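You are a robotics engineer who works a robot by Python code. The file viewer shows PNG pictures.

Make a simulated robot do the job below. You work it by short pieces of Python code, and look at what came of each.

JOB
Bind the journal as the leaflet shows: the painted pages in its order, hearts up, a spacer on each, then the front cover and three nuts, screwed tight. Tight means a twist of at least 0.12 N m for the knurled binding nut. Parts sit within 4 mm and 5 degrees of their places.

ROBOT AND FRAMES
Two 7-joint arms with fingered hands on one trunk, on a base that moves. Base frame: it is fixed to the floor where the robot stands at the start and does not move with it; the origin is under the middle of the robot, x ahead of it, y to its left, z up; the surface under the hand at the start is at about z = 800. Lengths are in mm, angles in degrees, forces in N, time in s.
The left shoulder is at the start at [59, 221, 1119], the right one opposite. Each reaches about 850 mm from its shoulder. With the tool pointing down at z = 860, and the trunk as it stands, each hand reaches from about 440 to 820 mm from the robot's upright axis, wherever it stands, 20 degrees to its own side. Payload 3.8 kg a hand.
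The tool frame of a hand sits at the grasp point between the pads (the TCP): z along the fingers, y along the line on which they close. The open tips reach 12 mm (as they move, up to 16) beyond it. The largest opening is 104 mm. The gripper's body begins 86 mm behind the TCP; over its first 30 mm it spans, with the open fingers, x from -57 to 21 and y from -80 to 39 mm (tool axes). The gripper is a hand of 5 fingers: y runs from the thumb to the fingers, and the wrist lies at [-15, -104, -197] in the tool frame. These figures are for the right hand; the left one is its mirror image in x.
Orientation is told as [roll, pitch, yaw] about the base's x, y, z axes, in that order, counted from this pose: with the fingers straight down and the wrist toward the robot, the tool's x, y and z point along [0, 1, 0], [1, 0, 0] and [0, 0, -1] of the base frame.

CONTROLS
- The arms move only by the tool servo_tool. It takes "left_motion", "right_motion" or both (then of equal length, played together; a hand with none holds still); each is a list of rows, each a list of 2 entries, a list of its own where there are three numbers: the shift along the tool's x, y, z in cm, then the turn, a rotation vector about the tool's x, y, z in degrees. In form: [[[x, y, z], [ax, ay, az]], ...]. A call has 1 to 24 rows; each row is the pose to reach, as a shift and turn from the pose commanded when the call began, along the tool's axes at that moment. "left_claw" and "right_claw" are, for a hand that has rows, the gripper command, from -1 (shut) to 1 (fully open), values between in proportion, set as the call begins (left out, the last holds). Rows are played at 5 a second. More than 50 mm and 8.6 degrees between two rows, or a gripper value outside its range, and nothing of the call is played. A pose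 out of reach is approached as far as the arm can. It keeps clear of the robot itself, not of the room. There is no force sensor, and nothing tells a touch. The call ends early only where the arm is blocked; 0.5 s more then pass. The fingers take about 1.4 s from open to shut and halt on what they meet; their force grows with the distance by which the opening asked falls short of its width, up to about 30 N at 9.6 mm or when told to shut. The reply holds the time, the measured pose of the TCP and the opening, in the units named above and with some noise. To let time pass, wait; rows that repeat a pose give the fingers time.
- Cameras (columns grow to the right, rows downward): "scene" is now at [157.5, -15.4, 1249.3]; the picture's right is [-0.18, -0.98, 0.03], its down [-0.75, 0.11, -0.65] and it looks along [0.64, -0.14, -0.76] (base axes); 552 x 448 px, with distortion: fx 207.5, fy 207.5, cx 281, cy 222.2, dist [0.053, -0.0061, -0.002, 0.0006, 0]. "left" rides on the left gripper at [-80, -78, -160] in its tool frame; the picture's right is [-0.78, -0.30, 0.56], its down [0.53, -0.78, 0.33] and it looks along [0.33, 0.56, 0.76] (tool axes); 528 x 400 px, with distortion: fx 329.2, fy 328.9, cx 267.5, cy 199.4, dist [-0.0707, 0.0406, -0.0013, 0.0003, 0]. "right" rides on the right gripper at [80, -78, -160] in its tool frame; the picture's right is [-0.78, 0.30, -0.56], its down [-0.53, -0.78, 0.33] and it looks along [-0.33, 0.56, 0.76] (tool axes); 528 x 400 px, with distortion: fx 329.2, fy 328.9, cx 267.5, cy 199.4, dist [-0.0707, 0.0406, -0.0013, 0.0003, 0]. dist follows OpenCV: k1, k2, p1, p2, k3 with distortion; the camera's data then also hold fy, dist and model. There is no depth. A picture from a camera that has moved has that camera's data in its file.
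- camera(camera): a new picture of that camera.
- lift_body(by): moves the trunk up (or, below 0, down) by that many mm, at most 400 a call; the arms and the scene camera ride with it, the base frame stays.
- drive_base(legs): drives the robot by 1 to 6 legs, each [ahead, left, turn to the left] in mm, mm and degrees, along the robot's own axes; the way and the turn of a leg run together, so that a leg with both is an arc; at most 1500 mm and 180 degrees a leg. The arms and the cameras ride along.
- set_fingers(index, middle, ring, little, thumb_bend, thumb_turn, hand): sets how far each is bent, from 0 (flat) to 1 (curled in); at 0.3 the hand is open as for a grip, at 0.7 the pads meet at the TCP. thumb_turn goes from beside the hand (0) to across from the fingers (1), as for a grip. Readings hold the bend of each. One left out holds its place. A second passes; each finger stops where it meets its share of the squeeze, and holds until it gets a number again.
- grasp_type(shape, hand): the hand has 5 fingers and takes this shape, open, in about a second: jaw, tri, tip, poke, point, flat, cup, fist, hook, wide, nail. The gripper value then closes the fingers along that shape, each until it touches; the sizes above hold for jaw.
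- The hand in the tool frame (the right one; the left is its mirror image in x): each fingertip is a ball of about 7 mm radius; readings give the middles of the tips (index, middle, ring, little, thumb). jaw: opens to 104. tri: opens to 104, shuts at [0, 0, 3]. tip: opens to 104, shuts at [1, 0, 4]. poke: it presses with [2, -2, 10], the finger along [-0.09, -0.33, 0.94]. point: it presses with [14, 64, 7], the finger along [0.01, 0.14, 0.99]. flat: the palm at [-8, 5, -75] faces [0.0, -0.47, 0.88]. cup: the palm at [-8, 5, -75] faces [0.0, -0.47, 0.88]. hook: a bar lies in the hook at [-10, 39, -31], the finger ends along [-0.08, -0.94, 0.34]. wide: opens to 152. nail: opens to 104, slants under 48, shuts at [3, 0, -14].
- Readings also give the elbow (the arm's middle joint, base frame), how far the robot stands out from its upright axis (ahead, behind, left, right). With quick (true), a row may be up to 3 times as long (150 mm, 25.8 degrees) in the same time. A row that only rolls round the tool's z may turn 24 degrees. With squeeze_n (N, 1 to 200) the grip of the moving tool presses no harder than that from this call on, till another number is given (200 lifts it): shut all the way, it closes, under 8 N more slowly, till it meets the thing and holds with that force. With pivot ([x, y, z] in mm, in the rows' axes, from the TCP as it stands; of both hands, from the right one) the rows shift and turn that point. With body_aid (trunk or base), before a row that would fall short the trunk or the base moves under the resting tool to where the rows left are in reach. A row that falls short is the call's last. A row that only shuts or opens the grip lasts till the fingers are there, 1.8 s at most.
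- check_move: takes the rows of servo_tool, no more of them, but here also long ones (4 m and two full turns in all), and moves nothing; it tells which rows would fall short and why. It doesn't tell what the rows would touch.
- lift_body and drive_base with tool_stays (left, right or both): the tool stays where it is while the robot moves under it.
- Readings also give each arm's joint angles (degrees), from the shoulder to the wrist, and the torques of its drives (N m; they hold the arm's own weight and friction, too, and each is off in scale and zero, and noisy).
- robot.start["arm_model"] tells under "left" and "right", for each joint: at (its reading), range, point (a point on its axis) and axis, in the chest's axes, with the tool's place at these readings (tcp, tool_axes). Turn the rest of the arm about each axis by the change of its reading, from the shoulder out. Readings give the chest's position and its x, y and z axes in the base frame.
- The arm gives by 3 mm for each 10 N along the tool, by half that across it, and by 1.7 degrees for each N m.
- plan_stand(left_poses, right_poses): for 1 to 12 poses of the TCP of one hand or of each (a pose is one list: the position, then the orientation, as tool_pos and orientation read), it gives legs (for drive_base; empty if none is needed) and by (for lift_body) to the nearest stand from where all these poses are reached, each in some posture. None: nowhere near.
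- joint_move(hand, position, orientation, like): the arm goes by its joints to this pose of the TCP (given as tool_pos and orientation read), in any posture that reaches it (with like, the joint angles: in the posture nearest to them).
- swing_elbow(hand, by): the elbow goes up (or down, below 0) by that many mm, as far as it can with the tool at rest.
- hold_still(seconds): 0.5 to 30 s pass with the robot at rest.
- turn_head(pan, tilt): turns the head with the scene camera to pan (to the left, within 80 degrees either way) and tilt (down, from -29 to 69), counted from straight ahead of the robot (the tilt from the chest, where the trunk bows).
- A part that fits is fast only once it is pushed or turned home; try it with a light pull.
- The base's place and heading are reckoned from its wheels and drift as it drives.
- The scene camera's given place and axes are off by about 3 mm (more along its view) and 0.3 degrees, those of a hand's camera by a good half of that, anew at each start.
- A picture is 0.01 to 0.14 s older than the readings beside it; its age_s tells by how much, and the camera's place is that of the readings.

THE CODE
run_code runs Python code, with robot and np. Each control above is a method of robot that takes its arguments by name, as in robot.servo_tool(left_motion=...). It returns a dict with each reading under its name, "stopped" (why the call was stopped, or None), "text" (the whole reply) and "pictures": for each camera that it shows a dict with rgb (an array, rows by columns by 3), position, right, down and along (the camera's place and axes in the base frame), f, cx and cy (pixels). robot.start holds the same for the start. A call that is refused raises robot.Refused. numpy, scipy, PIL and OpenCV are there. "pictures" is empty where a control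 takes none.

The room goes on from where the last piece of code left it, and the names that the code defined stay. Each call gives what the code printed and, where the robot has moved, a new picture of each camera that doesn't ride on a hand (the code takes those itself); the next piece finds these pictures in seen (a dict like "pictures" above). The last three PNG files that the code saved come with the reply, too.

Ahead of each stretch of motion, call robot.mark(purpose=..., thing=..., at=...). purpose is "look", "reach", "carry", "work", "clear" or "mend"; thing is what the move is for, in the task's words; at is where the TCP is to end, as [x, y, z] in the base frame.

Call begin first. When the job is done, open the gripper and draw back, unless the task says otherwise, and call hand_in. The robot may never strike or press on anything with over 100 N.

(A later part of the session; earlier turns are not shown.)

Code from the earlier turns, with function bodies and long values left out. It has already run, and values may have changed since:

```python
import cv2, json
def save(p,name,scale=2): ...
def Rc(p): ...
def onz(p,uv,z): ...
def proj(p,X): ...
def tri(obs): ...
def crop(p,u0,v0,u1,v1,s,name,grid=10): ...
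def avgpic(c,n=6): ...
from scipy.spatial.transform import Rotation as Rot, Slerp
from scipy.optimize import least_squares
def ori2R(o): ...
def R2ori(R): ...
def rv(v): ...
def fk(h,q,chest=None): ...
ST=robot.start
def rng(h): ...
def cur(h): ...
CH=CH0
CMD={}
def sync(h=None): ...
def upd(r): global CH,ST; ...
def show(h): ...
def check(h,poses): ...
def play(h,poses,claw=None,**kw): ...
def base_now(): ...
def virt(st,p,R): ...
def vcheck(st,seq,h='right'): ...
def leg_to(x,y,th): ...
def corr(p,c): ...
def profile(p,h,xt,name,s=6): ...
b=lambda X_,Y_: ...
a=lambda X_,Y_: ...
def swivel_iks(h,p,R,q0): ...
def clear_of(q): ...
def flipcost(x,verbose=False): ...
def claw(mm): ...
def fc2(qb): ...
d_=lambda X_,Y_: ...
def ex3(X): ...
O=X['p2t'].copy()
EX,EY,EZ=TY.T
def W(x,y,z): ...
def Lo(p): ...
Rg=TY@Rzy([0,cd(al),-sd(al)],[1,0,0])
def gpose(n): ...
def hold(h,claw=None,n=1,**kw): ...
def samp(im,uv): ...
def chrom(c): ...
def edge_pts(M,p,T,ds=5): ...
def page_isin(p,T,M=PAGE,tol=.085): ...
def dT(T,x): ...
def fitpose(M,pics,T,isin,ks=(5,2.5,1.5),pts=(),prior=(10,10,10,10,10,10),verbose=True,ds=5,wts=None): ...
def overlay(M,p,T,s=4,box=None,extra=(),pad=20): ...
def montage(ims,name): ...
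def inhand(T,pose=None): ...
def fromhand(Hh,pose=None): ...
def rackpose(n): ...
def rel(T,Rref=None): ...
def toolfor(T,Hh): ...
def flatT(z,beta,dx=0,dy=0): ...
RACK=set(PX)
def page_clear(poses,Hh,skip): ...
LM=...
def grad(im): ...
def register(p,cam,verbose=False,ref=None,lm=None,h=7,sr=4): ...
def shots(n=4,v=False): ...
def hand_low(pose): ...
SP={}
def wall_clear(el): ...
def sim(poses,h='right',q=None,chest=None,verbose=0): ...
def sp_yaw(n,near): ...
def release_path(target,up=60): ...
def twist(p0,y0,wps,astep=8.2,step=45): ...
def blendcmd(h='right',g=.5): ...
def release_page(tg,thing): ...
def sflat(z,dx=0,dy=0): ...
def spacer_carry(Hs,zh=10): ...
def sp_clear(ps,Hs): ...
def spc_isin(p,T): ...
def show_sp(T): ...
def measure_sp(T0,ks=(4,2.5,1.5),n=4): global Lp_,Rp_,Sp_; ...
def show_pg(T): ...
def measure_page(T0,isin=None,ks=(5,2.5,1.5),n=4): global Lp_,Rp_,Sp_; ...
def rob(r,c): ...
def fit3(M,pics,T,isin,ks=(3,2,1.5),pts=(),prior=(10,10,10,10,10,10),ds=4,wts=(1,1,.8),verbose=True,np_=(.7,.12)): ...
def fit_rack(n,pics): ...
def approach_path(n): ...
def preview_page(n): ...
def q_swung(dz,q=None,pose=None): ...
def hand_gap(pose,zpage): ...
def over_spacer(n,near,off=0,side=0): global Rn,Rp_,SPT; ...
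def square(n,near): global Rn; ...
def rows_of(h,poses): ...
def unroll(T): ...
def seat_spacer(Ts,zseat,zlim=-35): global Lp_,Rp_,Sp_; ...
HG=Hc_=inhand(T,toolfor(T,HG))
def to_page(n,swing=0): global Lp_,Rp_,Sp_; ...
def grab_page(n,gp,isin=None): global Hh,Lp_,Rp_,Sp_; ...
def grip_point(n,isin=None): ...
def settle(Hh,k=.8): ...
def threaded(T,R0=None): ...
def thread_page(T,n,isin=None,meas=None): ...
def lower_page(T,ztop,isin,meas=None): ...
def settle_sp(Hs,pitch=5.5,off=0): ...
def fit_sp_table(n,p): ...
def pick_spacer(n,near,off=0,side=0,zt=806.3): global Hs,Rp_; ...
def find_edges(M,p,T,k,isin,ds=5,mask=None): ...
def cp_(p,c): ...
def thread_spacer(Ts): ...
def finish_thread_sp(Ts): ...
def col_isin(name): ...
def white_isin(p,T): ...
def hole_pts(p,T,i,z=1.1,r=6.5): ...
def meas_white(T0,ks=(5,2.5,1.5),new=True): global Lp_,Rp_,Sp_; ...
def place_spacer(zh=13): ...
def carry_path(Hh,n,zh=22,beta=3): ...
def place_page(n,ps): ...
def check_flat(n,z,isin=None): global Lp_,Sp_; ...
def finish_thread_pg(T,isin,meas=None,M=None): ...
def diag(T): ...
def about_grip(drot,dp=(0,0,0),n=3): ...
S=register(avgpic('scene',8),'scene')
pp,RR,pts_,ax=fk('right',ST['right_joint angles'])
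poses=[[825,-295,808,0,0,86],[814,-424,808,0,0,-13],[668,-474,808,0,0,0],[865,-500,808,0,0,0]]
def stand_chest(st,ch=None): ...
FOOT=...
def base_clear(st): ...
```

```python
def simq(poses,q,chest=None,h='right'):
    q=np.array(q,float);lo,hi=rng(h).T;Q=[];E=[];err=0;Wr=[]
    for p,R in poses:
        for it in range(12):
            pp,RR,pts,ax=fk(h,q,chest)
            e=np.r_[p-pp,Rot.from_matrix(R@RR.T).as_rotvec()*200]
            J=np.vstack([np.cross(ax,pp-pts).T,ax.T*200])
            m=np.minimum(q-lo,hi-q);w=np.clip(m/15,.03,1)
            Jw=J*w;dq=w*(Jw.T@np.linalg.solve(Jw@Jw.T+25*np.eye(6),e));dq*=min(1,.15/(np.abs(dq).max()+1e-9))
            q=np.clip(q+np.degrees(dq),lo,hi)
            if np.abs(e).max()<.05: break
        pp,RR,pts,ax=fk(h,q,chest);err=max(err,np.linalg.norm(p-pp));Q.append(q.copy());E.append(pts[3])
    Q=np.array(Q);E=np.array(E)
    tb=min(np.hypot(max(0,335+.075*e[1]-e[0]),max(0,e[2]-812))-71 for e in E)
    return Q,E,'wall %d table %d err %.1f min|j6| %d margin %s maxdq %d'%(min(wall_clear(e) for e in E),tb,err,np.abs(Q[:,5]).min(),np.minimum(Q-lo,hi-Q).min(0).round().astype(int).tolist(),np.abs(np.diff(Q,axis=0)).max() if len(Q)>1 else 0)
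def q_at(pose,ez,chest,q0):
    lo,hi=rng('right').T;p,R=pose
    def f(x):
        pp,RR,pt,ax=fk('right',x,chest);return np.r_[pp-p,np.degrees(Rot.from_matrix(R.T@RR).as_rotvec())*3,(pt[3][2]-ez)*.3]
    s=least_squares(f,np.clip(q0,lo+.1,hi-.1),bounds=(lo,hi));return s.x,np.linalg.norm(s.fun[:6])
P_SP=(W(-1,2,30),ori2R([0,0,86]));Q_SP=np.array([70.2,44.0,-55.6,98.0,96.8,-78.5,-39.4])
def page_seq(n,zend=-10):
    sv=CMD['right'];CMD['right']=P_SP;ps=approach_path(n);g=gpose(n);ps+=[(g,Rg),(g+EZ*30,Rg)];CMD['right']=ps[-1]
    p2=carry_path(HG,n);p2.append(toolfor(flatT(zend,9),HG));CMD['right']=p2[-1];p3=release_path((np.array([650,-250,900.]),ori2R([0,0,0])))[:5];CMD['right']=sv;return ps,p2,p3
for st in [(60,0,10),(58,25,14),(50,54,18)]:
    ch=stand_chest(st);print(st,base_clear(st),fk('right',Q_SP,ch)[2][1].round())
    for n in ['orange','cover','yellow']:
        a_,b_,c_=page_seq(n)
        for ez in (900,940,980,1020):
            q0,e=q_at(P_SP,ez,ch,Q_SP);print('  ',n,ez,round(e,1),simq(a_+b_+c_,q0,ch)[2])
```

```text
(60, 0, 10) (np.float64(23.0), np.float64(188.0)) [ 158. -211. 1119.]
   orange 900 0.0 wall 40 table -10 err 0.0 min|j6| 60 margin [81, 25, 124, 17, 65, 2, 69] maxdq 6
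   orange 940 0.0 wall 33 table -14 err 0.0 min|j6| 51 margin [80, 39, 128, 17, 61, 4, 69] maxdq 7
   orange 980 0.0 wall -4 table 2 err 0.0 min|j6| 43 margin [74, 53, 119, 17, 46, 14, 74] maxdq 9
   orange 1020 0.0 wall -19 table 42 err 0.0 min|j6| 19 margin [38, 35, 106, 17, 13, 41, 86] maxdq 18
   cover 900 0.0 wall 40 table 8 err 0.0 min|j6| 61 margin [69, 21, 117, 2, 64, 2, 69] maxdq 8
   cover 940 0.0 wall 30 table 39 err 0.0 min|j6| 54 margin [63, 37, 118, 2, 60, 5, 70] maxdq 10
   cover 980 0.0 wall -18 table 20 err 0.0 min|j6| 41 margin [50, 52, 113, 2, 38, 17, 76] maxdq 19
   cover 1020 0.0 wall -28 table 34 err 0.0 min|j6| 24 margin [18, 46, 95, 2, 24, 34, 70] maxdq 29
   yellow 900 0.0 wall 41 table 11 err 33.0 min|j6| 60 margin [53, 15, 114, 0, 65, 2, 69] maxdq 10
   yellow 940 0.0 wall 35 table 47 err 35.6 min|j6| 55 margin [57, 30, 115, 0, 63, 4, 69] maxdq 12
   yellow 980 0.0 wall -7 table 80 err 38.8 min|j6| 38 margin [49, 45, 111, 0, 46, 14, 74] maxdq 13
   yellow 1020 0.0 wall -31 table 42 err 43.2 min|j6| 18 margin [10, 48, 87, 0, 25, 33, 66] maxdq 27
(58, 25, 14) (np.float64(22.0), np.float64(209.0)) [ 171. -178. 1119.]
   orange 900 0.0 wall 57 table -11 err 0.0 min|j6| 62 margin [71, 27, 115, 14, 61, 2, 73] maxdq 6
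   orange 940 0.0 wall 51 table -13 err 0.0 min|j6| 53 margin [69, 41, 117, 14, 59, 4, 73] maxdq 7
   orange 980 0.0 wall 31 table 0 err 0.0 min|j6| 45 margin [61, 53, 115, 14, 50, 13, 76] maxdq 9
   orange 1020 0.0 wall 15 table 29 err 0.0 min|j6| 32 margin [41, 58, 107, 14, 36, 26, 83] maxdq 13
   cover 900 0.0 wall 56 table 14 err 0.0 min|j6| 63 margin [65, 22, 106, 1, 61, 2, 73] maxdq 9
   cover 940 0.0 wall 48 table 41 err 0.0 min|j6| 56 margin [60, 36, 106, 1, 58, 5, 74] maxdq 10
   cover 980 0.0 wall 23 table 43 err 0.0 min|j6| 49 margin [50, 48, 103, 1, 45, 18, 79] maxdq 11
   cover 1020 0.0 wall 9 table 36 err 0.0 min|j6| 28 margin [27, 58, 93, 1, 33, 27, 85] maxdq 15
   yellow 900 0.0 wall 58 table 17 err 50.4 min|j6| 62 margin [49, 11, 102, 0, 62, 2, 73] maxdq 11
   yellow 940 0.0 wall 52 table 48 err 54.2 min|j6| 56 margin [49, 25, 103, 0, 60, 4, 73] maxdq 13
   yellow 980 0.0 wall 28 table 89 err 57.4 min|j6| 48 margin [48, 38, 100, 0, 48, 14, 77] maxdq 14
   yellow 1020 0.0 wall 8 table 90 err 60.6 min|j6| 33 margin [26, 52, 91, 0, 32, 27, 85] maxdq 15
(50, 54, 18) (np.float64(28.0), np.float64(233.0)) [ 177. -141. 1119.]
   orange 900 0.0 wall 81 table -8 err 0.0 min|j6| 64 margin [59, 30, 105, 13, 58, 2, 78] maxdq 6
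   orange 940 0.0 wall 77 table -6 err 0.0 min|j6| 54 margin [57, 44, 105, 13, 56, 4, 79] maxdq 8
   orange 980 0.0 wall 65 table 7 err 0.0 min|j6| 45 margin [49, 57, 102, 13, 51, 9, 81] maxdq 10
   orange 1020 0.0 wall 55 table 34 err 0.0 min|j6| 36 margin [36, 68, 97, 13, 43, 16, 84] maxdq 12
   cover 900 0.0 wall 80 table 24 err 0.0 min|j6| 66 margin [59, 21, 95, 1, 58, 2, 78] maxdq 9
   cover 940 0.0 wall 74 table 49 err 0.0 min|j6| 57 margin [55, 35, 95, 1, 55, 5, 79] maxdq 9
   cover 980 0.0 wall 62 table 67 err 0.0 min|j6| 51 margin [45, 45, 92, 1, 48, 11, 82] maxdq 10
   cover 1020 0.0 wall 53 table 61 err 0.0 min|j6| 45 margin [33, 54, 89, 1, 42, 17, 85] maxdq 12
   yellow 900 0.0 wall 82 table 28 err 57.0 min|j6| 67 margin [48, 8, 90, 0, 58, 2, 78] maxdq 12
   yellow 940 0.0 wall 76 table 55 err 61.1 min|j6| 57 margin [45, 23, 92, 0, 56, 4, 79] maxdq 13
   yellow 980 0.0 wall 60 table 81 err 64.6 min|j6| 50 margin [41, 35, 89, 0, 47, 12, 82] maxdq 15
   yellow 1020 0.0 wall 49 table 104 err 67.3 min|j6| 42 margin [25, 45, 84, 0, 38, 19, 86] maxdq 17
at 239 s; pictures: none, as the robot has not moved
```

```python
def lifted(ch,dz,k=.25):
    f=ch[1][:,0].copy();f[2]=0;f/=np.linalg.norm(f);l=np.cross(EZ,f)
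    return ch[0]+EZ*dz-f*k*dz,Rot.from_rotvec(-l*np.radians(dz*.04)).as_matrix()@ch[1]
for st in [(50,-40,20),(52,-15,19)]:
  for dzt in (70,150):
    ch=lifted(stand_chest(st),dzt);sh=fk('right',Q_SP,ch)[2][1];print(st,dzt,base_clear(st),sh.round(),'H dist',np.linalg.norm(np.array([710,-415,1003])-sh).round())
    for n in ['orange','yellow']:
        a_,b_,c_=page_seq(n)
        for ez in (980,1020,1060):
            q0,e=q_at(P_SP,ez,ch,Q_SP);print('  ',n,ez,round(e,1),simq(a_+b_+c_,q0,ch)[2])
def vfull(st,seq): return robot.check_move(right_motion=rows_of('right',[virt(st,*s) for s in seq]))['text'].split('\n')[0]
for st in [(50,-40,20),(52,-15,19),(50,0,20)]:
    for nm,ps_ in [('G',([825,-295,805],ori2R([0,0,86]))),('n3',([865,-500,810],ori2R([0,0,-25])))]:
        t=vfull(st,[ps_]);print(st,nm,t[t.find('degrees'):][:170])
```

```text
(50, -40, 20) 70 (np.float64(17.0), np.float64(135.0)) [ 167. -236. 1191.] H dist 601.0
   orange 980 0.0 wall 44 table 49 err 0.0 min|j6| 47 margin [67, 27, 117, 19, 76, 4, 75] maxdq 6
   orange 1020 0.0 wall 12 table 45 err 0.0 min|j6| 40 margin [60, 40, 120, 19, 65, 14, 75] maxdq 8
   orange 1060 0.0 wall -29 table 58 err 0.0 min|j6| 29 margin [43, 51, 117, 19, 43, 33, 81] maxdq 11
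   yellow 980 0.0 wall 43 table 89 err 9.2 min|j6| 44 margin [43, 13, 111, 0, 76, 4, 75] maxdq 10
   yellow 1020 0.0 wall 7 table 127 err 9.9 min|j6| 41 margin [38, 24, 110, 0, 63, 16, 75] maxdq 12
   yellow 1060 0.0 wall -40 table 139 err 10.5 min|j6| 23 margin [23, 37, 103, 0, 21, 44, 87] maxdq 19
(50, -40, 20) 150 (np.float64(17.0), np.float64(135.0)) [ 149. -243. 1273.] H dist 646.0
   orange 980 0.0 wall 110 table 126 err 0.0 min|j6| 51 margin [71, 2, 95, 31, 98, 0, 90] maxdq 13
   orange 1020 0.0 wall 95 table 135 err 0.0 min|j6| 42 margin [70, 16, 118, 31, 93, 3, 89] maxdq 7
   orange 1060 0.0 wall 51 table 127 err 0.0 min|j6| 33 margin [62, 30, 127, 31, 79, 14, 85] maxdq 7
   yellow 980 0.0 wall 111 table 139 err 0.0 min|j6| 41 margin [42, 2, 99, 12, 98, 0, 91] maxdq 12
   yellow 1020 0.0 wall 98 table 146 err 0.0 min|j6| 38 margin [42, 5, 113, 12, 94, 3, 89] maxdq 8
   yellow 1060 0.0 wall 46 table 175 err 0.0 min|j6| 32 margin [38, 15, 120, 12, 79, 13, 85] maxdq 10
(52, -15, 19) 70 (np.float64(19.0), np.float64(162.0)) [ 166. -213. 1191.] H dist 610.0
   orange 980 0.0 wall 58 table 52 err 0.0 min|j6| 48 margin [66, 29, 116, 19, 74, 4, 77] maxdq 6
   orange 1020 0.0 wall 30 table 49 err 0.0 min|j6| 41 margin [59, 41, 118, 19, 64, 13, 78] maxdq 8
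   orange 1060 0.0 wall -7 table 62 err 0.0 min|j6| 31 margin [43, 53, 115, 19, 43, 30, 83] maxdq 11
   yellow 980 0.0 wall 55 table 95 err 7.0 min|j6| 46 margin [42, 13, 108, 0, 73, 5, 77] maxdq 10
   yellow 1020 0.0 wall 23 table 131 err 7.5 min|j6| 41 margin [38, 25, 108, 0, 61, 15, 78] maxdq 12
   yellow 1060 0.0 wall -17 table 158 err 8.1 min|j6| 27 margin [25, 36, 102, 0, 28, 34, 88] maxdq 22
(52, -15, 19) 150 (np.float64(19.0), np.float64(162.0)) [ 147. -220. 1273.] H dist 654.0
   orange 980 0.0 wall 123 table 127 err 0.0 min|j6| 54 margin [71, 2, 92, 30, 96, 0, 93] maxdq 13
   orange 1020 0.0 wall 108 table 137 err 0.0 min|j6| 44 margin [69, 17, 116, 30, 91, 3, 91] maxdq 7
   orange 1060 0.0 wall 66 table 130 err 0.0 min|j6| 34 margin [61, 32, 125, 30, 77, 13, 88] maxdq 7
   yellow 980 0.0 wall 122 table 143 err 0.0 min|j6| 44 margin [42, 2, 96, 12, 96, 0, 92] maxdq 11
   yellow 1020 0.0 wall 109 table 152 err 0.0 min|j6| 41 margin [41, 6, 111, 12, 92, 3, 91] maxdq 8
   yellow 1060 0.0 wall 56 table 182 err 0.0 min|j6| 33 margin [37, 17, 118, 12, 76, 14, 87] maxdq 10
(50, -40, 20) G degrees; the last pose is in reach with the trunk moved by -150.0 mm; with body_aid the robot looks for a place from which the rows are in reach)
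(50, -40, 20) n3 degrees; the last pose is in reach with the trunk moved by -50.0 mm; with body_aid the robot looks for a place from which the rows are in reach)
(52, -15, 19) G degrees; no clear posture reaches the last pose from here; it does with the base 100.0 mm ahead and 0.0 to the left and the trunk moved by -150.0; with body_aid the robot
(52, -15, 19) n3 degrees; the last pose is in reach with the trunk moved by -100.0 mm; with body_aid the robot looks for a place from which the rows are in reach)
(50, 0, 20) G degrees; no clear posture reaches the last pose from here; it does with the base 100.0 mm ahead and 0.0 to the left and the trunk moved by -150.0; with body_aid the robot
(50, 0, 20) n3 degrees; the last pose is in reach with the trunk moved by -100.0 mm; with body_aid the robot looks for a place from which the rows are in reach)
at 239 s; pictures: scene
```

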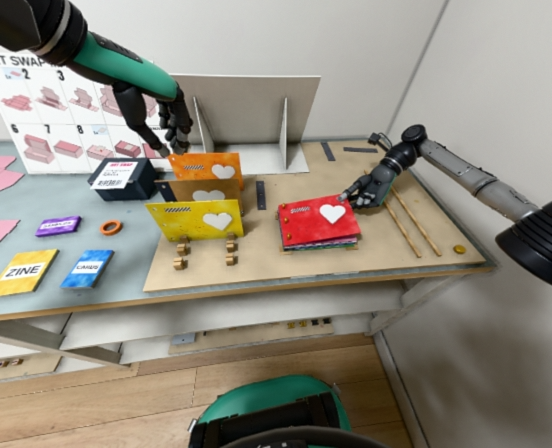

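```python
Q2=(47,-44,20);b0=base_now();ql=np.array(ST['left_joint angles']);LP=cur('left')
seq=[stand_chest(b0+(np.array(Q2)-b0)*f) for f in np.linspace(0,1,6)[1:]];c2=seq[-1]
seq+=[lifted(c2,dz,.4) for dz in(-40,-80,-120,-170,-100,0)]+[lifted(c2,dz) for dz in (60,130)]
for ch in seq:
    Q,E,t=simq([LP],ql,ch,'left');ql=Q[-1];print(ql.round(),E[-1].round(),t[t.find('err'):])
for A,yw in [((560,-440,1040),-10),((570,-430,1040),10),((580,-420,1030),20)]:
    tg=(np.array(A,float),ori2R([0,0,yw]));ps=release_path(tg);Q,E,t=simq(ps,ST['right_joint angles']);print(len(ps),t,Q[-1].round(),E[-1].round(),check('right',ps))
    for ch in seq[:5:2]:
        p_,R_,pt,_=fk('right',Q[-1],ch);print('   ',p_.round(),R2ori(R_).round(),pt[3].round(),round(wall_clear(pt[3])),pt[5].round())
```

```text
[ 82.  41. -44. 111.  82. -90.  -4.] [ 258.  443. 1067.] err 0.0 min|j6| 90 margin [88, 64, 103, 33, 82, 25, 168] maxdq 0
[ 82.  39. -44. 110.  83. -90.  -6.] [ 248.  435. 1066.] err 0.0 min|j6| 90 margin [88, 62, 103, 34, 81, 25, 166] maxdq 0
[ 83.  37. -45. 110.  85. -90.  -9.] [ 237.  425. 1065.] err 0.0 min|j6| 90 margin [87, 60, 102, 34, 79, 25, 163] maxdq 0
[ 83.  35. -45. 109.  86. -90. -12.] [ 226.  413. 1064.] err 0.0 min|j6| 90 margin [87, 58, 102, 35, 78, 25, 160] maxdq 0
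[ 83.  33. -46. 108.  87. -90. -15.] [ 215.  401. 1064.] err 0.0 min|j6| 90 margin [87, 56, 101, 36, 77, 25, 157] maxdq 0
[ 89.  31. -43. 107.  90. -95. -11.] [ 239.  402. 1043.] err 0.0 min|j6| 94 margin [81, 54, 104, 37, 74, 20, 161] maxdq 0
[ 96.  29. -41. 105.  93. -99.  -8.] [ 263.  401. 1025.] err 0.0 min|j6| 98 margin [74, 52, 106, 39, 71, 16, 164] maxdq 0
[ 103.   27.  -39.  103.   96. -103.   -5.] [ 286.  398. 1009.] err 0.0 min|j6| 102 margin [67, 50, 108, 41, 68, 12, 167] maxdq 0
[ 112.   24.  -38.   98.   99. -107.   -2.] [311. 392. 994.] err 0.0 min|j6| 106 margin [58, 47, 109, 46, 65, 8, 170] maxdq 0
[  98.   27.  -39.  104.   93. -102.   -7.] [ 278.  396. 1012.] err 0.0 min|j6| 101 margin [72, 50, 108, 40, 71, 13, 165] maxdq 0
[ 81.  32. -43. 108.  86. -92. -15.] [ 218.  395. 1056.] err 0.0 min|j6| 92 margin [89, 55, 104, 36, 78, 23, 157] maxdq 0
[ 72.  34. -47. 108.  81. -86. -19.] [ 188.  394. 1090.] err 0.0 min|j6| 86 margin [98, 57, 100, 36, 83, 29, 153] maxdq 0
[ 63.  35. -51. 106.  77. -78. -25.] [ 156.  388. 1136.] err 0.0 min|j6| 78 margin [107, 58, 96, 38, 87, 37, 147] maxdq 0
18 wall 25 table 154 err 0.0 min|j6| 75 margin [76, 64, 81, 29, 49, 4, 93] maxdq 6 [ 93.  72. -61.  81.  74. -76.  16.] [ 147. -442. 1119.] every row is in reach
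    [ 608. -416. 1040.] [-0. -0. -6.] [ 197. -448. 1119.] 23 [ 503. -420. 1237.]
    [ 695. -360. 1040.] [-0. -0.  3.] [ 292. -453. 1119.] 26 [ 591. -380. 1237.]
    [ 767. -297. 1040.] [-0. -0. 11.] [ 382. -448. 1119.] 38 [ 667. -332. 1237.]
19 wall 34 table 154 err 0.0 min|j6| 76 margin [75, 60, 79, 22, 49, 3, 93] maxdq 8 [ 92.  68. -58.  72.  85. -76.  -9.] [ 165. -434. 1117.] every row is in reach
    [ 618. -405. 1040.] [-0. -0. 14.] [ 214. -439. 1117.] 33 [ 520. -445. 1237.]
    [ 702. -348. 1040.] [-0. -0. 23.] [ 308. -441. 1117.] 38 [ 612. -402. 1237.]
    [ 773. -284. 1040.] [-0. -0. 31.] [ 396. -434. 1117.] 52 [ 691. -351. 1237.]
20 wall 43 table 154 err 0.1 min|j6| 76 margin [74, 54, 76, 9, 49, 2, 93] maxdq 12 [ 94.  65. -60.  66.  91. -76. -22.] [ 180. -427. 1117.] every row is in reach
    [ 627. -394. 1030.] [-0. -0. 24.] [ 228. -430. 1117.] 43 [ 538. -451. 1227.]
    [ 710. -337. 1030.] [-0. -0. 33.] [ 321. -430. 1117.] 50 [ 630. -405. 1227.]
    [ 778. -271. 1030.] [-0. -0. 41.] [ 407. -421. 1117.] 66 [ 709. -351. 1227.]
at 239 s; pictures: scene
```

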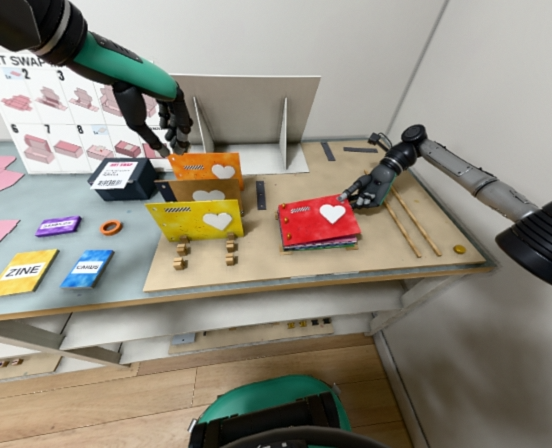

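```python
tg=(np.array([580,-420,1030.]),ori2R([0,0,15]));sim(release_path(tg))
release_page(tg,'the red page');RACK.discard('red')
T=check_flat('red',-23.5)
L_pre=avgpic('left',8);L_pre_c=cp_(L_pre,'left');L_pre_r=register(L_pre,'left',True)
S_pre=avgpic('scene',8);S_pre_c=cp_(S_pre,'scene');S_pre_r=register(S_pre,'scene',True)
print(L_pre_c['position']-L_pre_r['position'],S_pre_c['position']-S_pre_r['position'])
Rp_=cp_(avgpic('right',4),'right');R_pre=Rp_;save(Rp_,'right.png');save(L_pre_r,'left.png')
```

```text
sim: wall 41 err 0.0 min|j6| 75.0 margin [75. 57. 78. 16. 49.  3. 93.] end [ 92.  66. -59.  69.  87. -75. -15.] [ 175. -429. 1115.]
right t 244.3 pos [578.6, -422.0, 1030.8] ori [-0.1, 0.1, 14.8] open 10.9 q [93.3, 66.0, -59.8, 69.1, 87.6, -75.6, -14.8] elbow [174.0, -427.7, 1116.9]
  n 151 mad 0.17;  n 119 mad 0.19; cam [-0. -0.  0.  0. -0. -0.]
lies (array([  1.26,  -0.98, -30.64]), array([-1.19, -4.44,  0.12]))
left 4 [-0.11  0.06 -0.11  0.05  0.03 -0.23] res 0.030988707859265222
scene 10 [-0.1   0.08 -0.14  0.04  0.01 -0.  ] res 0.044561684130130175
[ 1.29 -0.21 -0.75] [ 0.22 -0.17  0.18]
at 244 s; pictures: scene, c1.png, right.png, left.png
```

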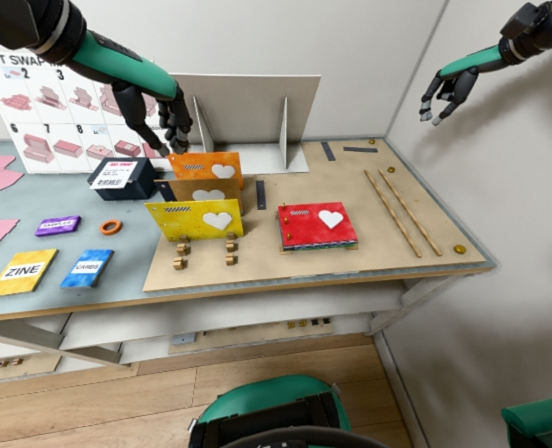

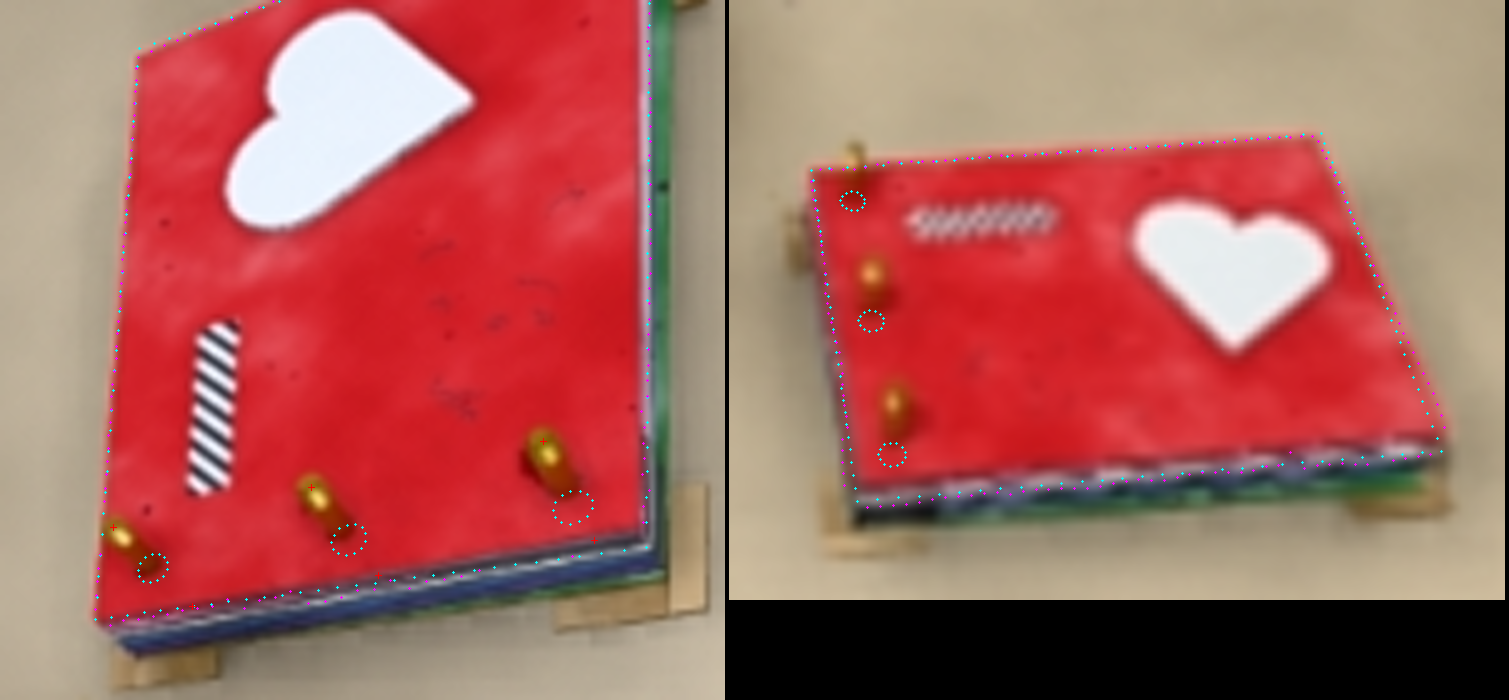

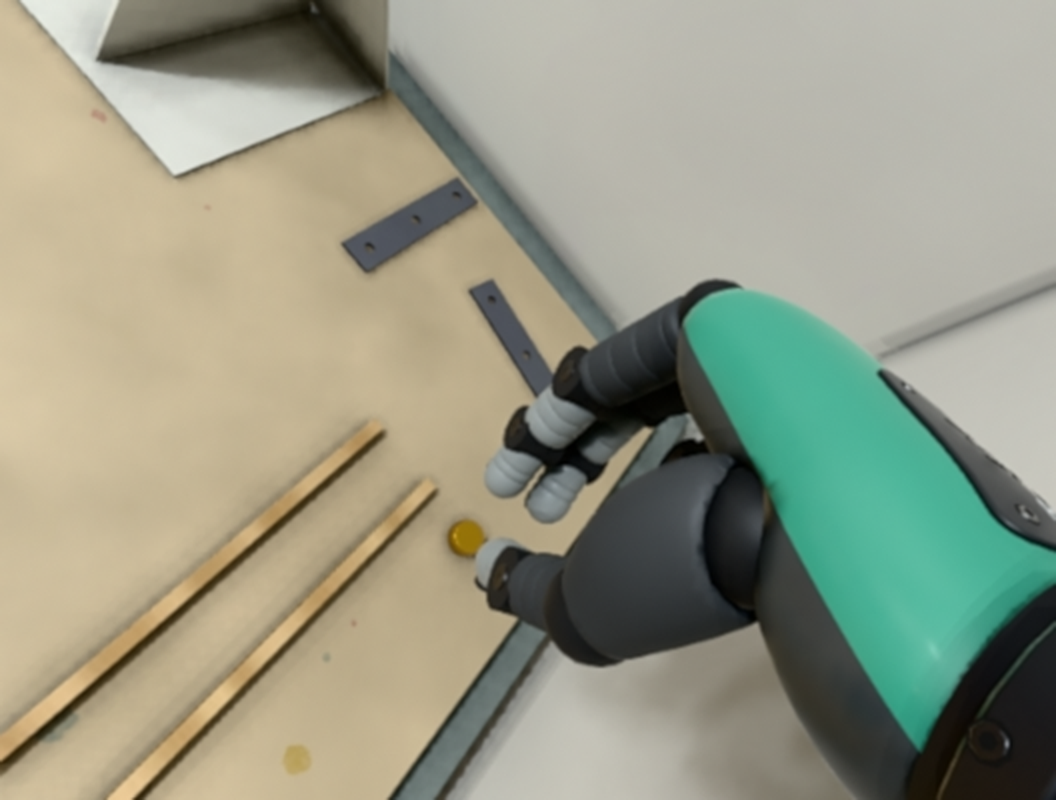

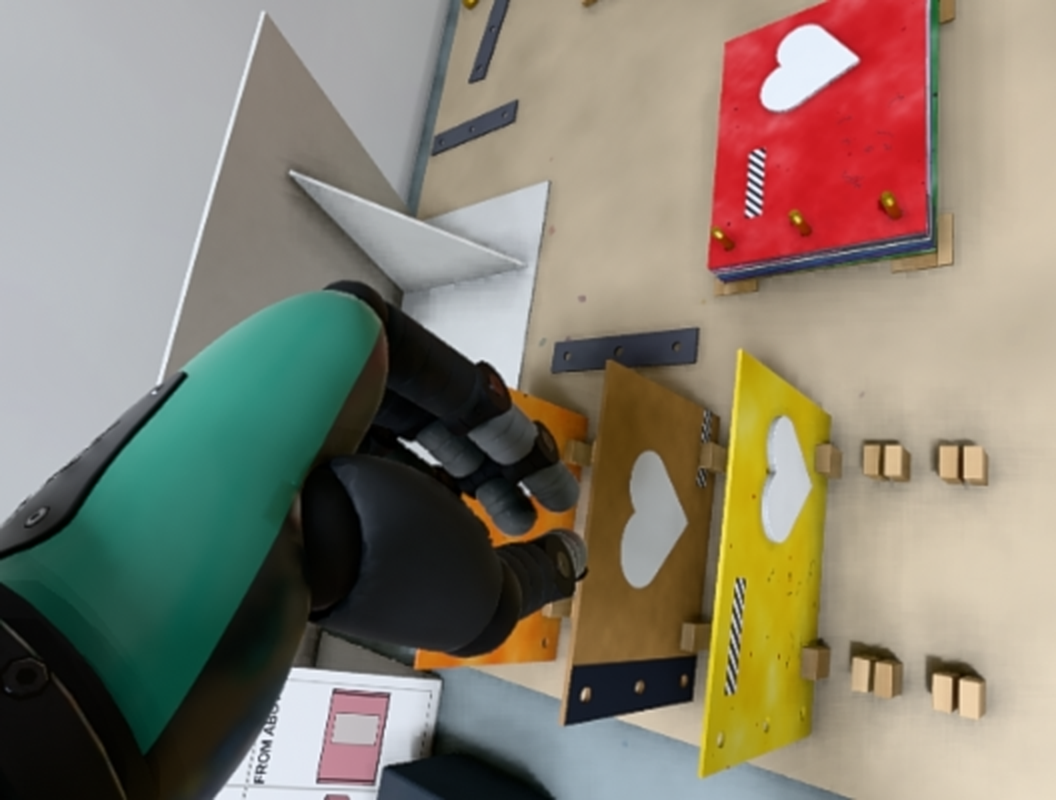

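```python
robot.mark(purpose='reach',thing='a spacer',at=[825,-295,808])
leg=leg_to(*Q2);print(leg)
r=upd(robot.drive_base(legs=[leg],tool_stays='left'));sync()
print(r['text'])
```

```text
[51.39330078369186, -109.03114419761918, 21.0]
time: 247.9
left_tool_pos: [473.4, 147.9, 1060.8]
left_orientation: [7.1, 1.0, -59.9]
left_opening: 4.8
left_shape: jaw
left_bend: [0.68, 0.68, 0.68, 0.68, 0.68, 1.0]
left_fingertips: [[-5.9, 9.1, 4.0], [10.9, 9.9, 4.3], [27.7, 9.9, -1.3], [42.8, 12.4, -11.7], [-0.2, -10.1, 2.5]]
left_joint angles: [83.1, 32.8, -45.2, 107.2, 87.2, -90.9, -14.9]
left_joint torques: [14.24, -0.49, 6.53, 0.85, 0.03, 0.82, -0.01]
left_elbow: [214.6, 402.4, 1064.5]
right_tool_pos: [775.7, -270.8, 1031.8]
right_orientation: [-0.1, 0.1, 35.8]
right_opening: 10.9
right_shape: tri
right_bend: [0.66, 0.65, 0.95, 0.97, 0.66, 1.0]
right_fingertips: [[8.2, 12.9, 4.1], [-7.5, 13.2, 3.4], [-24.8, -7.2, -55.2], [-35.8, -8.1, -62.0], [0.0, -13.2, 3.3]]
right_joint angles: [93.3, 66.0, -59.8, 69.3, 87.6, -75.6, -14.8]
right_joint torques: [9.98, 2.89, 8.6, 1.54, 0.41, 0.61, 0.19]
right_elbow: [402.5, -422.6, 1113.8]
trunk travel left (down, up): [-198.0, 258.0]
robot x, y, heading: [46.6, -44.7, 20.1]
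stands out: [662.0, 382.0, 439.0, 548.0]
chest position: [65.4, -39.3, 1124.1]
chest axes: [[0.9241, 0.34, -0.1745], [-0.3453, 0.9385, -0.0003], [0.1636, 0.0605, 0.9847]]
head pan, tilt: [-10.4, 39.4]
at 248 s; pictures: scene
```

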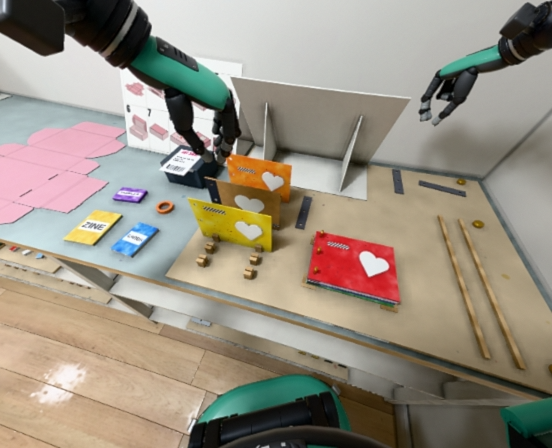

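```python
print(LM)
L_post=avgpic('left',8);L_post_c=cp_(L_post,'left');S_post=cp_(avgpic('scene',8),'scene');R_post=cp_(avgpic('right',4),'right')
def match_plane(p,ref,X,h=8,sr=8,thr=.8):
    """where the patch of ref around the level point X shows in p (pose of p approximate)"""
    u=proj(p,X)
    H,Wd=p['rgb'].shape[:2];m=h+sr+2
    if not(m<u[0]<Wd-m and m<u[1]<H-m): return None
    u0,v0=np.round(u).astype(int);uu,vv=np.meshgrid(np.arange(u0-h,u0+h+1),np.arange(v0-h,v0+h+1))
    P_=onz(p,np.c_[uu.ravel(),vv.ravel()],X[2]);ur=proj(ref,P_).reshape(2*h+1,2*h+1,2).astype(np.float32)
    if ur.min()<1 or ur[...,0].max()>ref['rgb'].shape[1]-2 or ur[...,1].max()>ref['rgb'].shape[0]-2: return None
    g=lambda im:cv2.GaussianBlur(im.astype(np.float32)@np.array([.25,.35,.4],np.float32),(0,0),.7)
    tp=cv2.remap(g(ref['rgb']),ur[...,0],ur[...,1],cv2.INTER_CUBIC);Bi=g(p['rgb'])
    mm=cv2.matchTemplate(Bi[v0-h-sr:v0+h+sr+1,u0-h-sr:u0+h+sr+1],tp,cv2.TM_CCOEFF_NORMED);j,i=np.unravel_index(mm.argmax(),mm.shape)
    if mm.max()<thr or i in(0,2*sr) or j in(0,2*sr): return None
    Wm=np.array([[1,0,u0-h+i-sr],[0,1,v0-h+j-sr]],np.float32)
    try: cc,Wm=cv2.findTransformECC(tp,Bi,Wm,cv2.MOTION_TRANSLATION,(3,30,1e-4),None,1)
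    except Exception: return None
    if cc<thr: return None
    return Wm[:,2]+h+(u-[u0,v0])
def auto_lm(ref,zfun,n=120,md=8):
    g=cv2.cvtColor(ref['rgb'],cv2.COLOR_RGB2GRAY);c=cv2.goodFeaturesToTrack(g,400,.01,md,blockSize=5)[:,0];out=[]
    for uv in c:
        X=zfun(ref,uv)
        if X is not None: out.append(X)
    return out[:n]
def zf(ref,uv):
    X=onz(ref,uv,812.5);l=Lo(X)
    if -130<l[0]<430 and -480<l[1]<85 and not(-110<l[0]<170 and -260<l[1]<25): return X
    X=onz(ref,uv,842);l=Lo(X)
    if -68<l[0]<68 and -170<l[1]<15: return X
    X=onz(ref,uv,824);l=Lo(X)
    if -110<l[0]<-30 and 110<l[1]<290: return X
XL=auto_lm(L_pre_r,zf);ob=[(X,match_plane(L_post_c,L_pre_r,X,sr=12)) for X in XL];ob=[o for o in ob if o[1] is not None]
Xs=np.array([o[0] for o in ob]);U=np.array([o[1] for o in ob])
s=least_squares(lambda x:np.r_[((proj(corr(L_post_c,x),Xs)-U)/.2).ravel(),x[:3]/8,x[3:]/1],np.zeros(6),loss='cauchy');L_post_r=corr(L_post_c,s.x)
print(len(XL),len(ob),s.x,np.median(abs(s.fun[:-6]))*.2)
def delta(a,b): return (np.array(a['position'])-b['position']).round(2),np.degrees(Rot.from_matrix(Rc(a).T@Rc(b)).as_rotvec()).round(2)
print('pre raw-reg',delta(L_pre_c,L_pre_r),'post raw-reg',delta(L_post_c,L_post_r))
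for X in (O,W(50,0,0),W(-50,0,0)): print(onz(L_post_c,proj(L_post_r,X),X[2])-X,onz(L_pre_c,proj(L_pre_r,X),X[2])-X)
save(R_post,'right.png');save(S_post,'scene.png')
```

```text
{'left': [((360, 142), 816), ((472, 129), 816), ((449, 131), 816), ((376, 141), 816), ((274, 90), 816), ((261, 131), 817), ((290.5, 148.5), 813), ((487, 232), 828), ((486, 348), 828), ((145, 86), 1010), ((131, 8), 1088)], 'scene': [((281, 252), 816), ((355, 247), 816), ((342, 208), 816), ((308, 171), 816), ((230, 261), 828), ((177, 266), 828), ((150, 74), 1088), ((318, 76), 1088), ((144, 291), 813), ((485, 260), 813), ((110, 227), 812), ((75, 285), 812), ((418, 255), 818), ((439, 254), 818), ((195, 97), 1010), ((112, 251), 812), ((365, 170), 818)]}
90 81 [ 0.21  1.7  -0.45 -0.28 -0.04 -0.42] 0.07761593207574435
pre raw-reg (array([ 1.29, -0.21, -0.75]), array([ 0.11, -0.02, -0.03])) post raw-reg (array([ 0.28, -1.74,  0.24]), array([ 0.06, -0.09, -0.49]))
[-0.97 -2.57  0.  ] [0.97 1.09 0.  ]
[-0.94 -3.05  0.  ] [0.82 1.07 0.  ]
[-0.98 -2.09  0.  ] [1.12 1.11 0.  ]
at 248 s; pictures: right.png, scene.png
```

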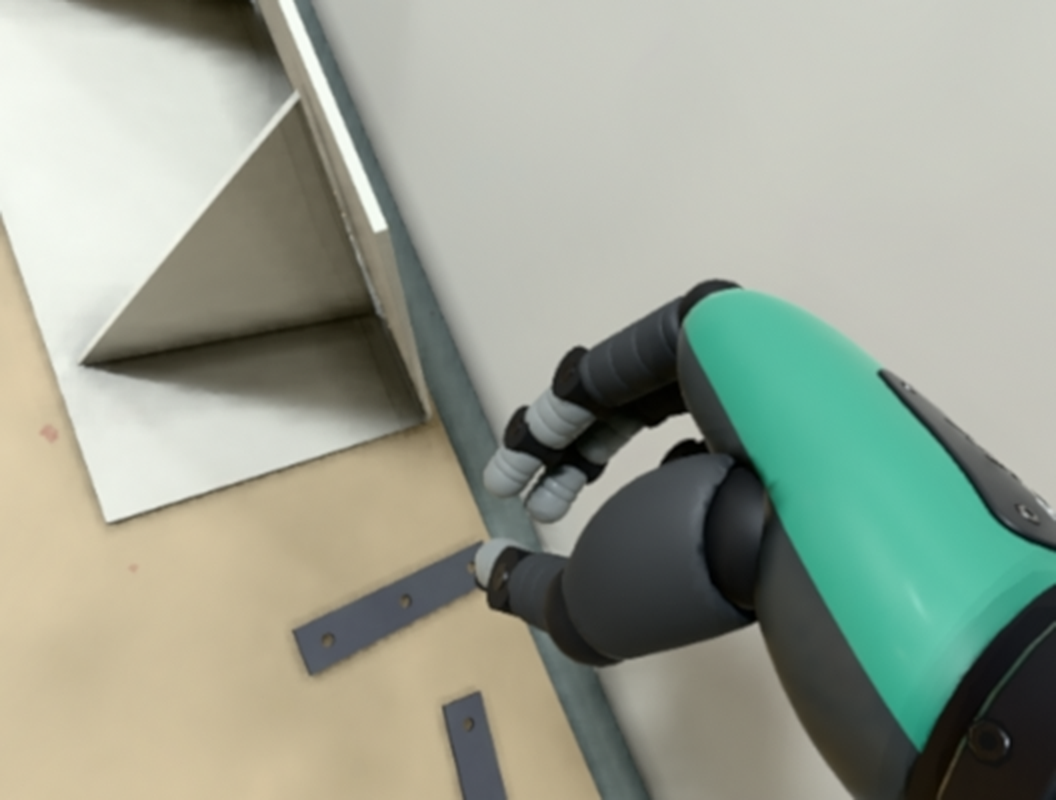

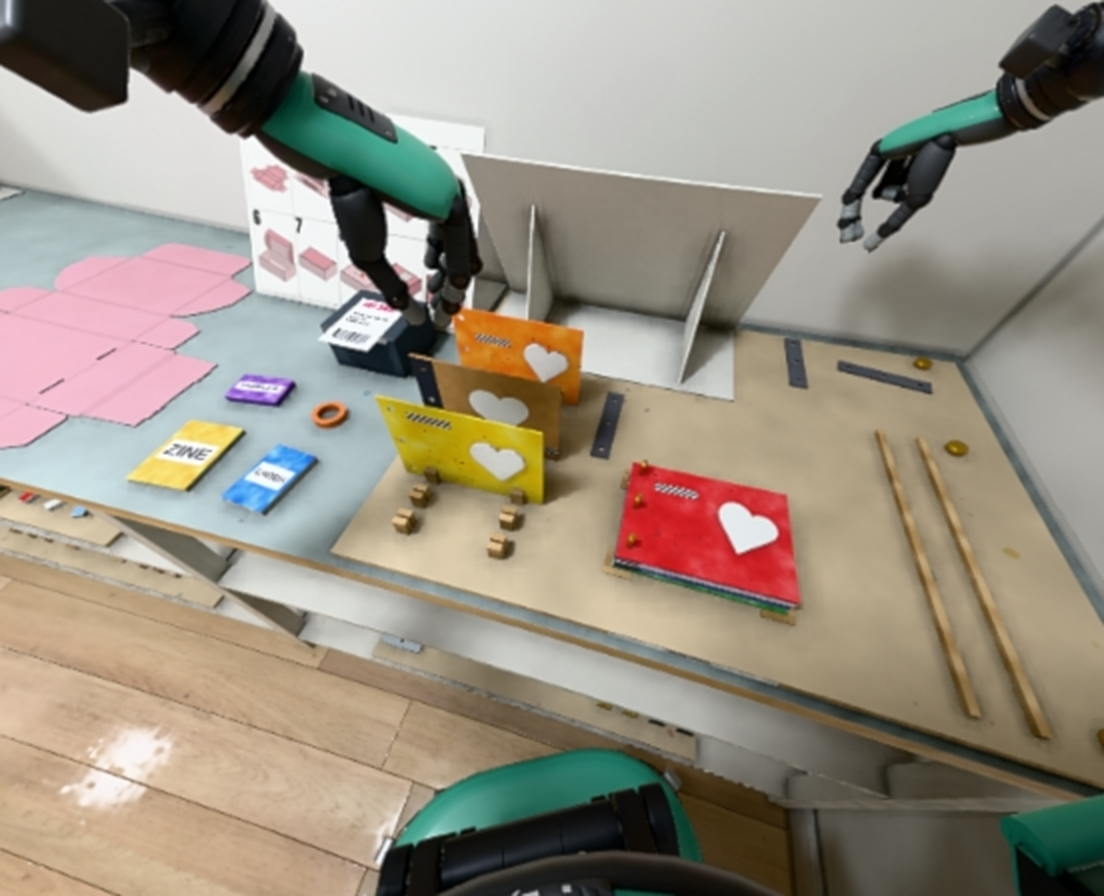

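```python
print('board top',tri([(R_post,(190,115)),(S_post,(410.5,98))]),'bottom',onz(R_post,(215,207),813),'plate',onz(R_post,(54,261),813))
print('far table edge',onz(R_post,(260,222),800),onz(R_post,(328,398),800))
for uv in [(163.8,319.5),(202.5,300.5),(234.3,362)]: print(onz(R_post,uv,814.3))
Gc=onz(R_post,(202.5,300.5),814.3);SP['G']=(np.r_[Gc[:2],813],SP['G'][1]);SP['G']=fit_sp_table('G',R_post);print(SP['G'][0],sp_yaw('G',86))
print('n2',tri([(R_pre,(233,268.7)),(S_pre_c,(391,170))]),onz(S_post,(478,224),818),'n3',onz(S_post,(461,182),818))
for A,yw in [((790,-290,1030),86),((790,-290,1030),70),((800,-290,1020),65)]:
    ps=twist(CMD['right'][0],36,[(A,yw)]);Q,E,t=simq(ps,ST['right_joint angles']);print(len(ps),t,Q[-1].round(),E[-1].round(),check('right',ps))
    q=Q[-1]
    for dz in (-60,-120,-170):
        Q,E,t=simq([(np.array(A)+EZ*dz,ori2R([0,0,yw]))],q,lifted(CH,dz,.4));q=Q[-1];print('   ',q.round(),E[-1].round(),t[:30])
    Q,E,t=simq(twist(np.array(A)-EZ*170,yw,[(np.r_[SP['G'][0][:2],805],86)]),q,lifted(CH,-170,.4));print('   G',Q[-1].round(),E[-1].round(),t)
```

```text
board top (array([ 746.14, -195.3 , 1076.68]), [0.2, 0.2]) bottom [ 898.99 -204.42  813.  ] plate [ 704.33 -192.27  813.  ]
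far table edge [ 965.31 -249.84  800.  ] [ 929.44 -516.35  800.  ]
[ 774.25 -297.64  814.3 ]
[ 823.98 -302.23  814.3 ]
[ 824.59 -384.33  814.3 ]
  n 85 mad 0.23; cam [-0.  0.  0. -0. -0.  0.]
[ 823.25 -301.8   813.09] 85.26792370644743
n2 (array([ 669.74, -474.37,  815.79]), [0.2, 0.2]) [ 665.11 -477.35  818.  ] n3 [ 852.89 -499.74  818.  ]
7 wall 70 table 233 err 16.8 min|j6| 77 margin [60, 61, 87, 5, 67, 13, 83] maxdq 17 [ 110.   38.  -60.    7.   92. -102.  -89.] [ 459. -298. 1176.] right hand would fall short: row 6, 7 (row 6: the arm is stretched; short by 3.0 mm and 5.0 degrees; no clear posture reaches the last pose from here; it does with the base 100.0 mm ahead and 0.0 to the left; it does with the tool turned by [-2.0, -30.0, 0.0] degrees about the base axes; with body_aid the robot looks for a place from which the rows are in reach)
    [ 114.   38.  -60.    5.   92. -104.  -91.] [ 480. -291. 1118.] wall 201 table 235 err 5.1 min
    [ 117.   37.  -61.    2.   91. -107.  -93.] [ 501. -282. 1062.] wall 211 table 179 err 4.4 min
    [ 120.   38.  -61.    2.   91. -110.  -94.] [ 518. -280. 1012.] wall 215 table 129 err 12.1 mi
   G [ 113.   40.  -59.    3.   92. -103.  -97.] [ 522. -286.  982.] wall 209 table 99 err 5.4 min|j6| 102 margin [54, 62, 87, 0, 72, 8, 75] maxdq 3
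5 wall 71 table 233 err 0.0 min|j6| 77 margin [64, 67, 88, 18, 68, 20, 101] maxdq 18 [106.  44. -59.  20.  94. -95. -71.] [ 453. -329. 1156.] every row is in reach
    [101.  55. -56.  40.  98. -94. -62.] [ 455. -371. 1068.] wall 119 table 185 err 0.0 min
    [ 99.  62. -54.  52. 101. -94. -58.] [ 458. -392.  996.] wall 98 table 112 err 0.0 min|
    [ 98.  67. -53.  59. 103. -93. -55.] [ 461. -405.  940.] wall 86 table 56 err 0.0 min|j
   G [ 110.   43.  -59.   11.   95. -102.  -93.] [ 518. -303.  971.] wall 116 table 57 err 0.7 min|j6| 97 margin [60, 66, 88, 9, 63, 13, 79] maxdq 33
4 wall 74 table 233 err 0.0 min|j6| 77 margin [66, 68, 88, 21, 69, 24, 106] maxdq 19 [104.  45. -59.  23.  94. -91. -66.] [ 453. -334. 1148.] every row is in reach
    [100.  55. -57.  41.  97. -90. -58.] [ 454. -373. 1063.] wall 117 table 180 err 0.0 min
    [ 98.  62. -55.  52. 100. -90. -54.] [ 457. -394.  992.] wall 97 table 109 err 0.0 min|
    [ 97.  67. -53.  60. 102. -89. -51.] [ 460. -406.  936.] wall 84 table 53 err 0.0 min|j
   G [ 110.   43.  -59.   11.   95. -102.  -93.] [ 518. -303.  971.] wall 103 table 53 err 0.7 min|j6| 93 margin [60, 66, 88, 9, 62, 13, 79] maxdq 27
at 248 s; pictures: scene
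```

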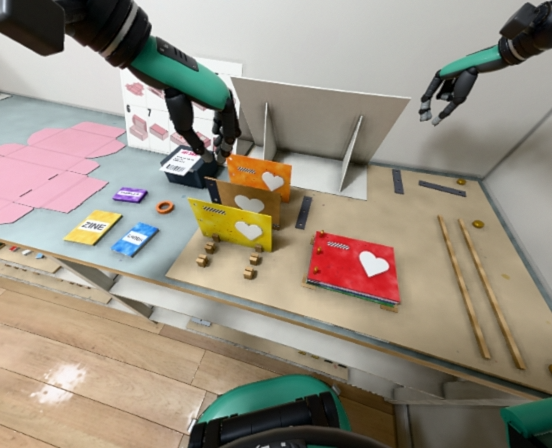

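```python
robot.mark(purpose='reach',thing='a spacer',at=[823,-302,808])
ps=twist(CMD['right'][0],35.8,[((785,-297,1055),62)]);t=check('right',ps);print(t);sim(ps)
if 'every' in t:
    play('right',ps);show('right')
    r=upd(robot.lift_body(by=-185,tool_stays='left'));sync();print(r['text'])
```

```text
every row is in reach
sim: wall 71 err 0.0 min|j6| 79.0 margin [ 66.  75.  88.  34.  70.  23. 116.] end [104.  52. -58.  36.  94. -92. -56.] [ 439. -366. 1146.]
right t 249.2 pos [783.9, -297.8, 1054.7] ori [0.1, -0.2, 62.1] open 10.9 q [103.1, 51.9, -56.4, 35.8, 93.2, -92.4, -56.0] elbow [435.4, -366.5, 1145.5]
STOPPED: the arm was blocked; the commanded pose is now the measured one
time: 252.3
left_tool_pos: [474.5, 148.3, 1061.6]
left_orientation: [7.1, 0.8, -59.8]
left_opening: 4.8
left_shape: jaw
left_bend: [0.68, 0.68, 0.68, 0.68, 0.68, 1.0]
left_fingertips: [[-5.9, 9.1, 4.0], [10.9, 9.9, 4.3], [27.7, 9.9, -1.3], [42.8, 12.4, -11.7], [-0.2, -10.1, 2.5]]
left_joint angles: [126.8, 19.6, -34.6, 92.3, 99.1, -111.0, -1.3]
left_joint torques: [13.21, -1.3, 4.65, -1.22, -0.01, 0.7, -0.01]
left_elbow: [323.0, 379.6, 980.9]
right_tool_pos: [787.1, -296.3, 882.6]
right_orientation: [0.5, 0.3, 62.0]
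right_opening: 10.9
right_shape: tri
right_bend: [0.66, 0.65, 0.95, 0.96, 0.66, 1.0]
right_fingertips: [[8.2, 12.9, 4.1], [-7.5, 13.2, 3.4], [-24.8, -7.2, -55.2], [-35.8, -8.1, -62.0], [0.0, -13.2, 3.3]]
right_joint angles: [98.8, 58.4, -18.9, 61.8, 80.0, -107.1, -44.3]
right_joint torques: [9.95, 4.83, 5.52, 3.72, 0.65, 0.32, 0.18]
right_elbow: [485.7, -380.3, 885.1]
trunk travel left (down, up): [-29.0, 427.0]
robot x, y, heading: [46.5, -44.6, 20.1]
stands out: [668.0, 382.0, 379.0, 625.0]
chest position: [141.0, -10.7, 928.1]
chest axes: [[0.8362, 0.3074, -0.4542], [-0.3453, 0.9385, -0.0006], [0.4261, 0.1573, 0.8909]]
head pan, tilt: [-10.4, 39.4]
stopped: the arm was blocked; the commanded pose is now the measured one
at 252 s; pictures: scene
```

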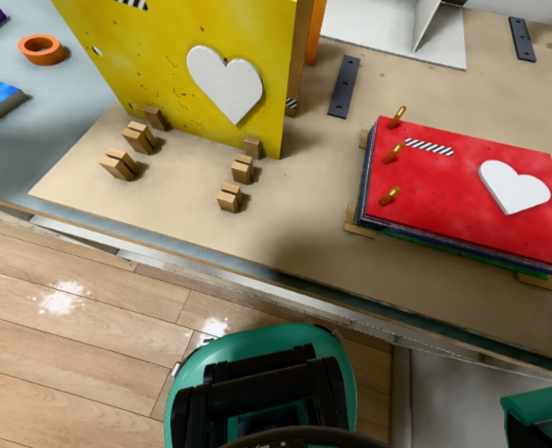

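```python
q=q_swung(70);print(q.round(),fk('right',q)[2][3].round(),wall_clear(fk('right',q)[2][3]))
print(fk('right',ST['right_joint angles'])[2].round())
L_=cp_(avgpic('left',3),'left');R_=cp_(avgpic('right',3),'right');save(L_,'left.png');save(R_,'right.png')
```

```text
[139.  71. -89.  62. 114. -89. -47.] [ 448. -418.  957.] 71.77894761815253
[[ 227. -141.  910.]
 [ 251. -206.  910.]
 [ 317. -261.  896.]
 [ 487. -379.  887.]
 [ 581. -399.  938.]
 [ 752. -396. 1081.]
 [ 767. -366. 1037.]]
at 252 s; pictures: left.png, right.png
```

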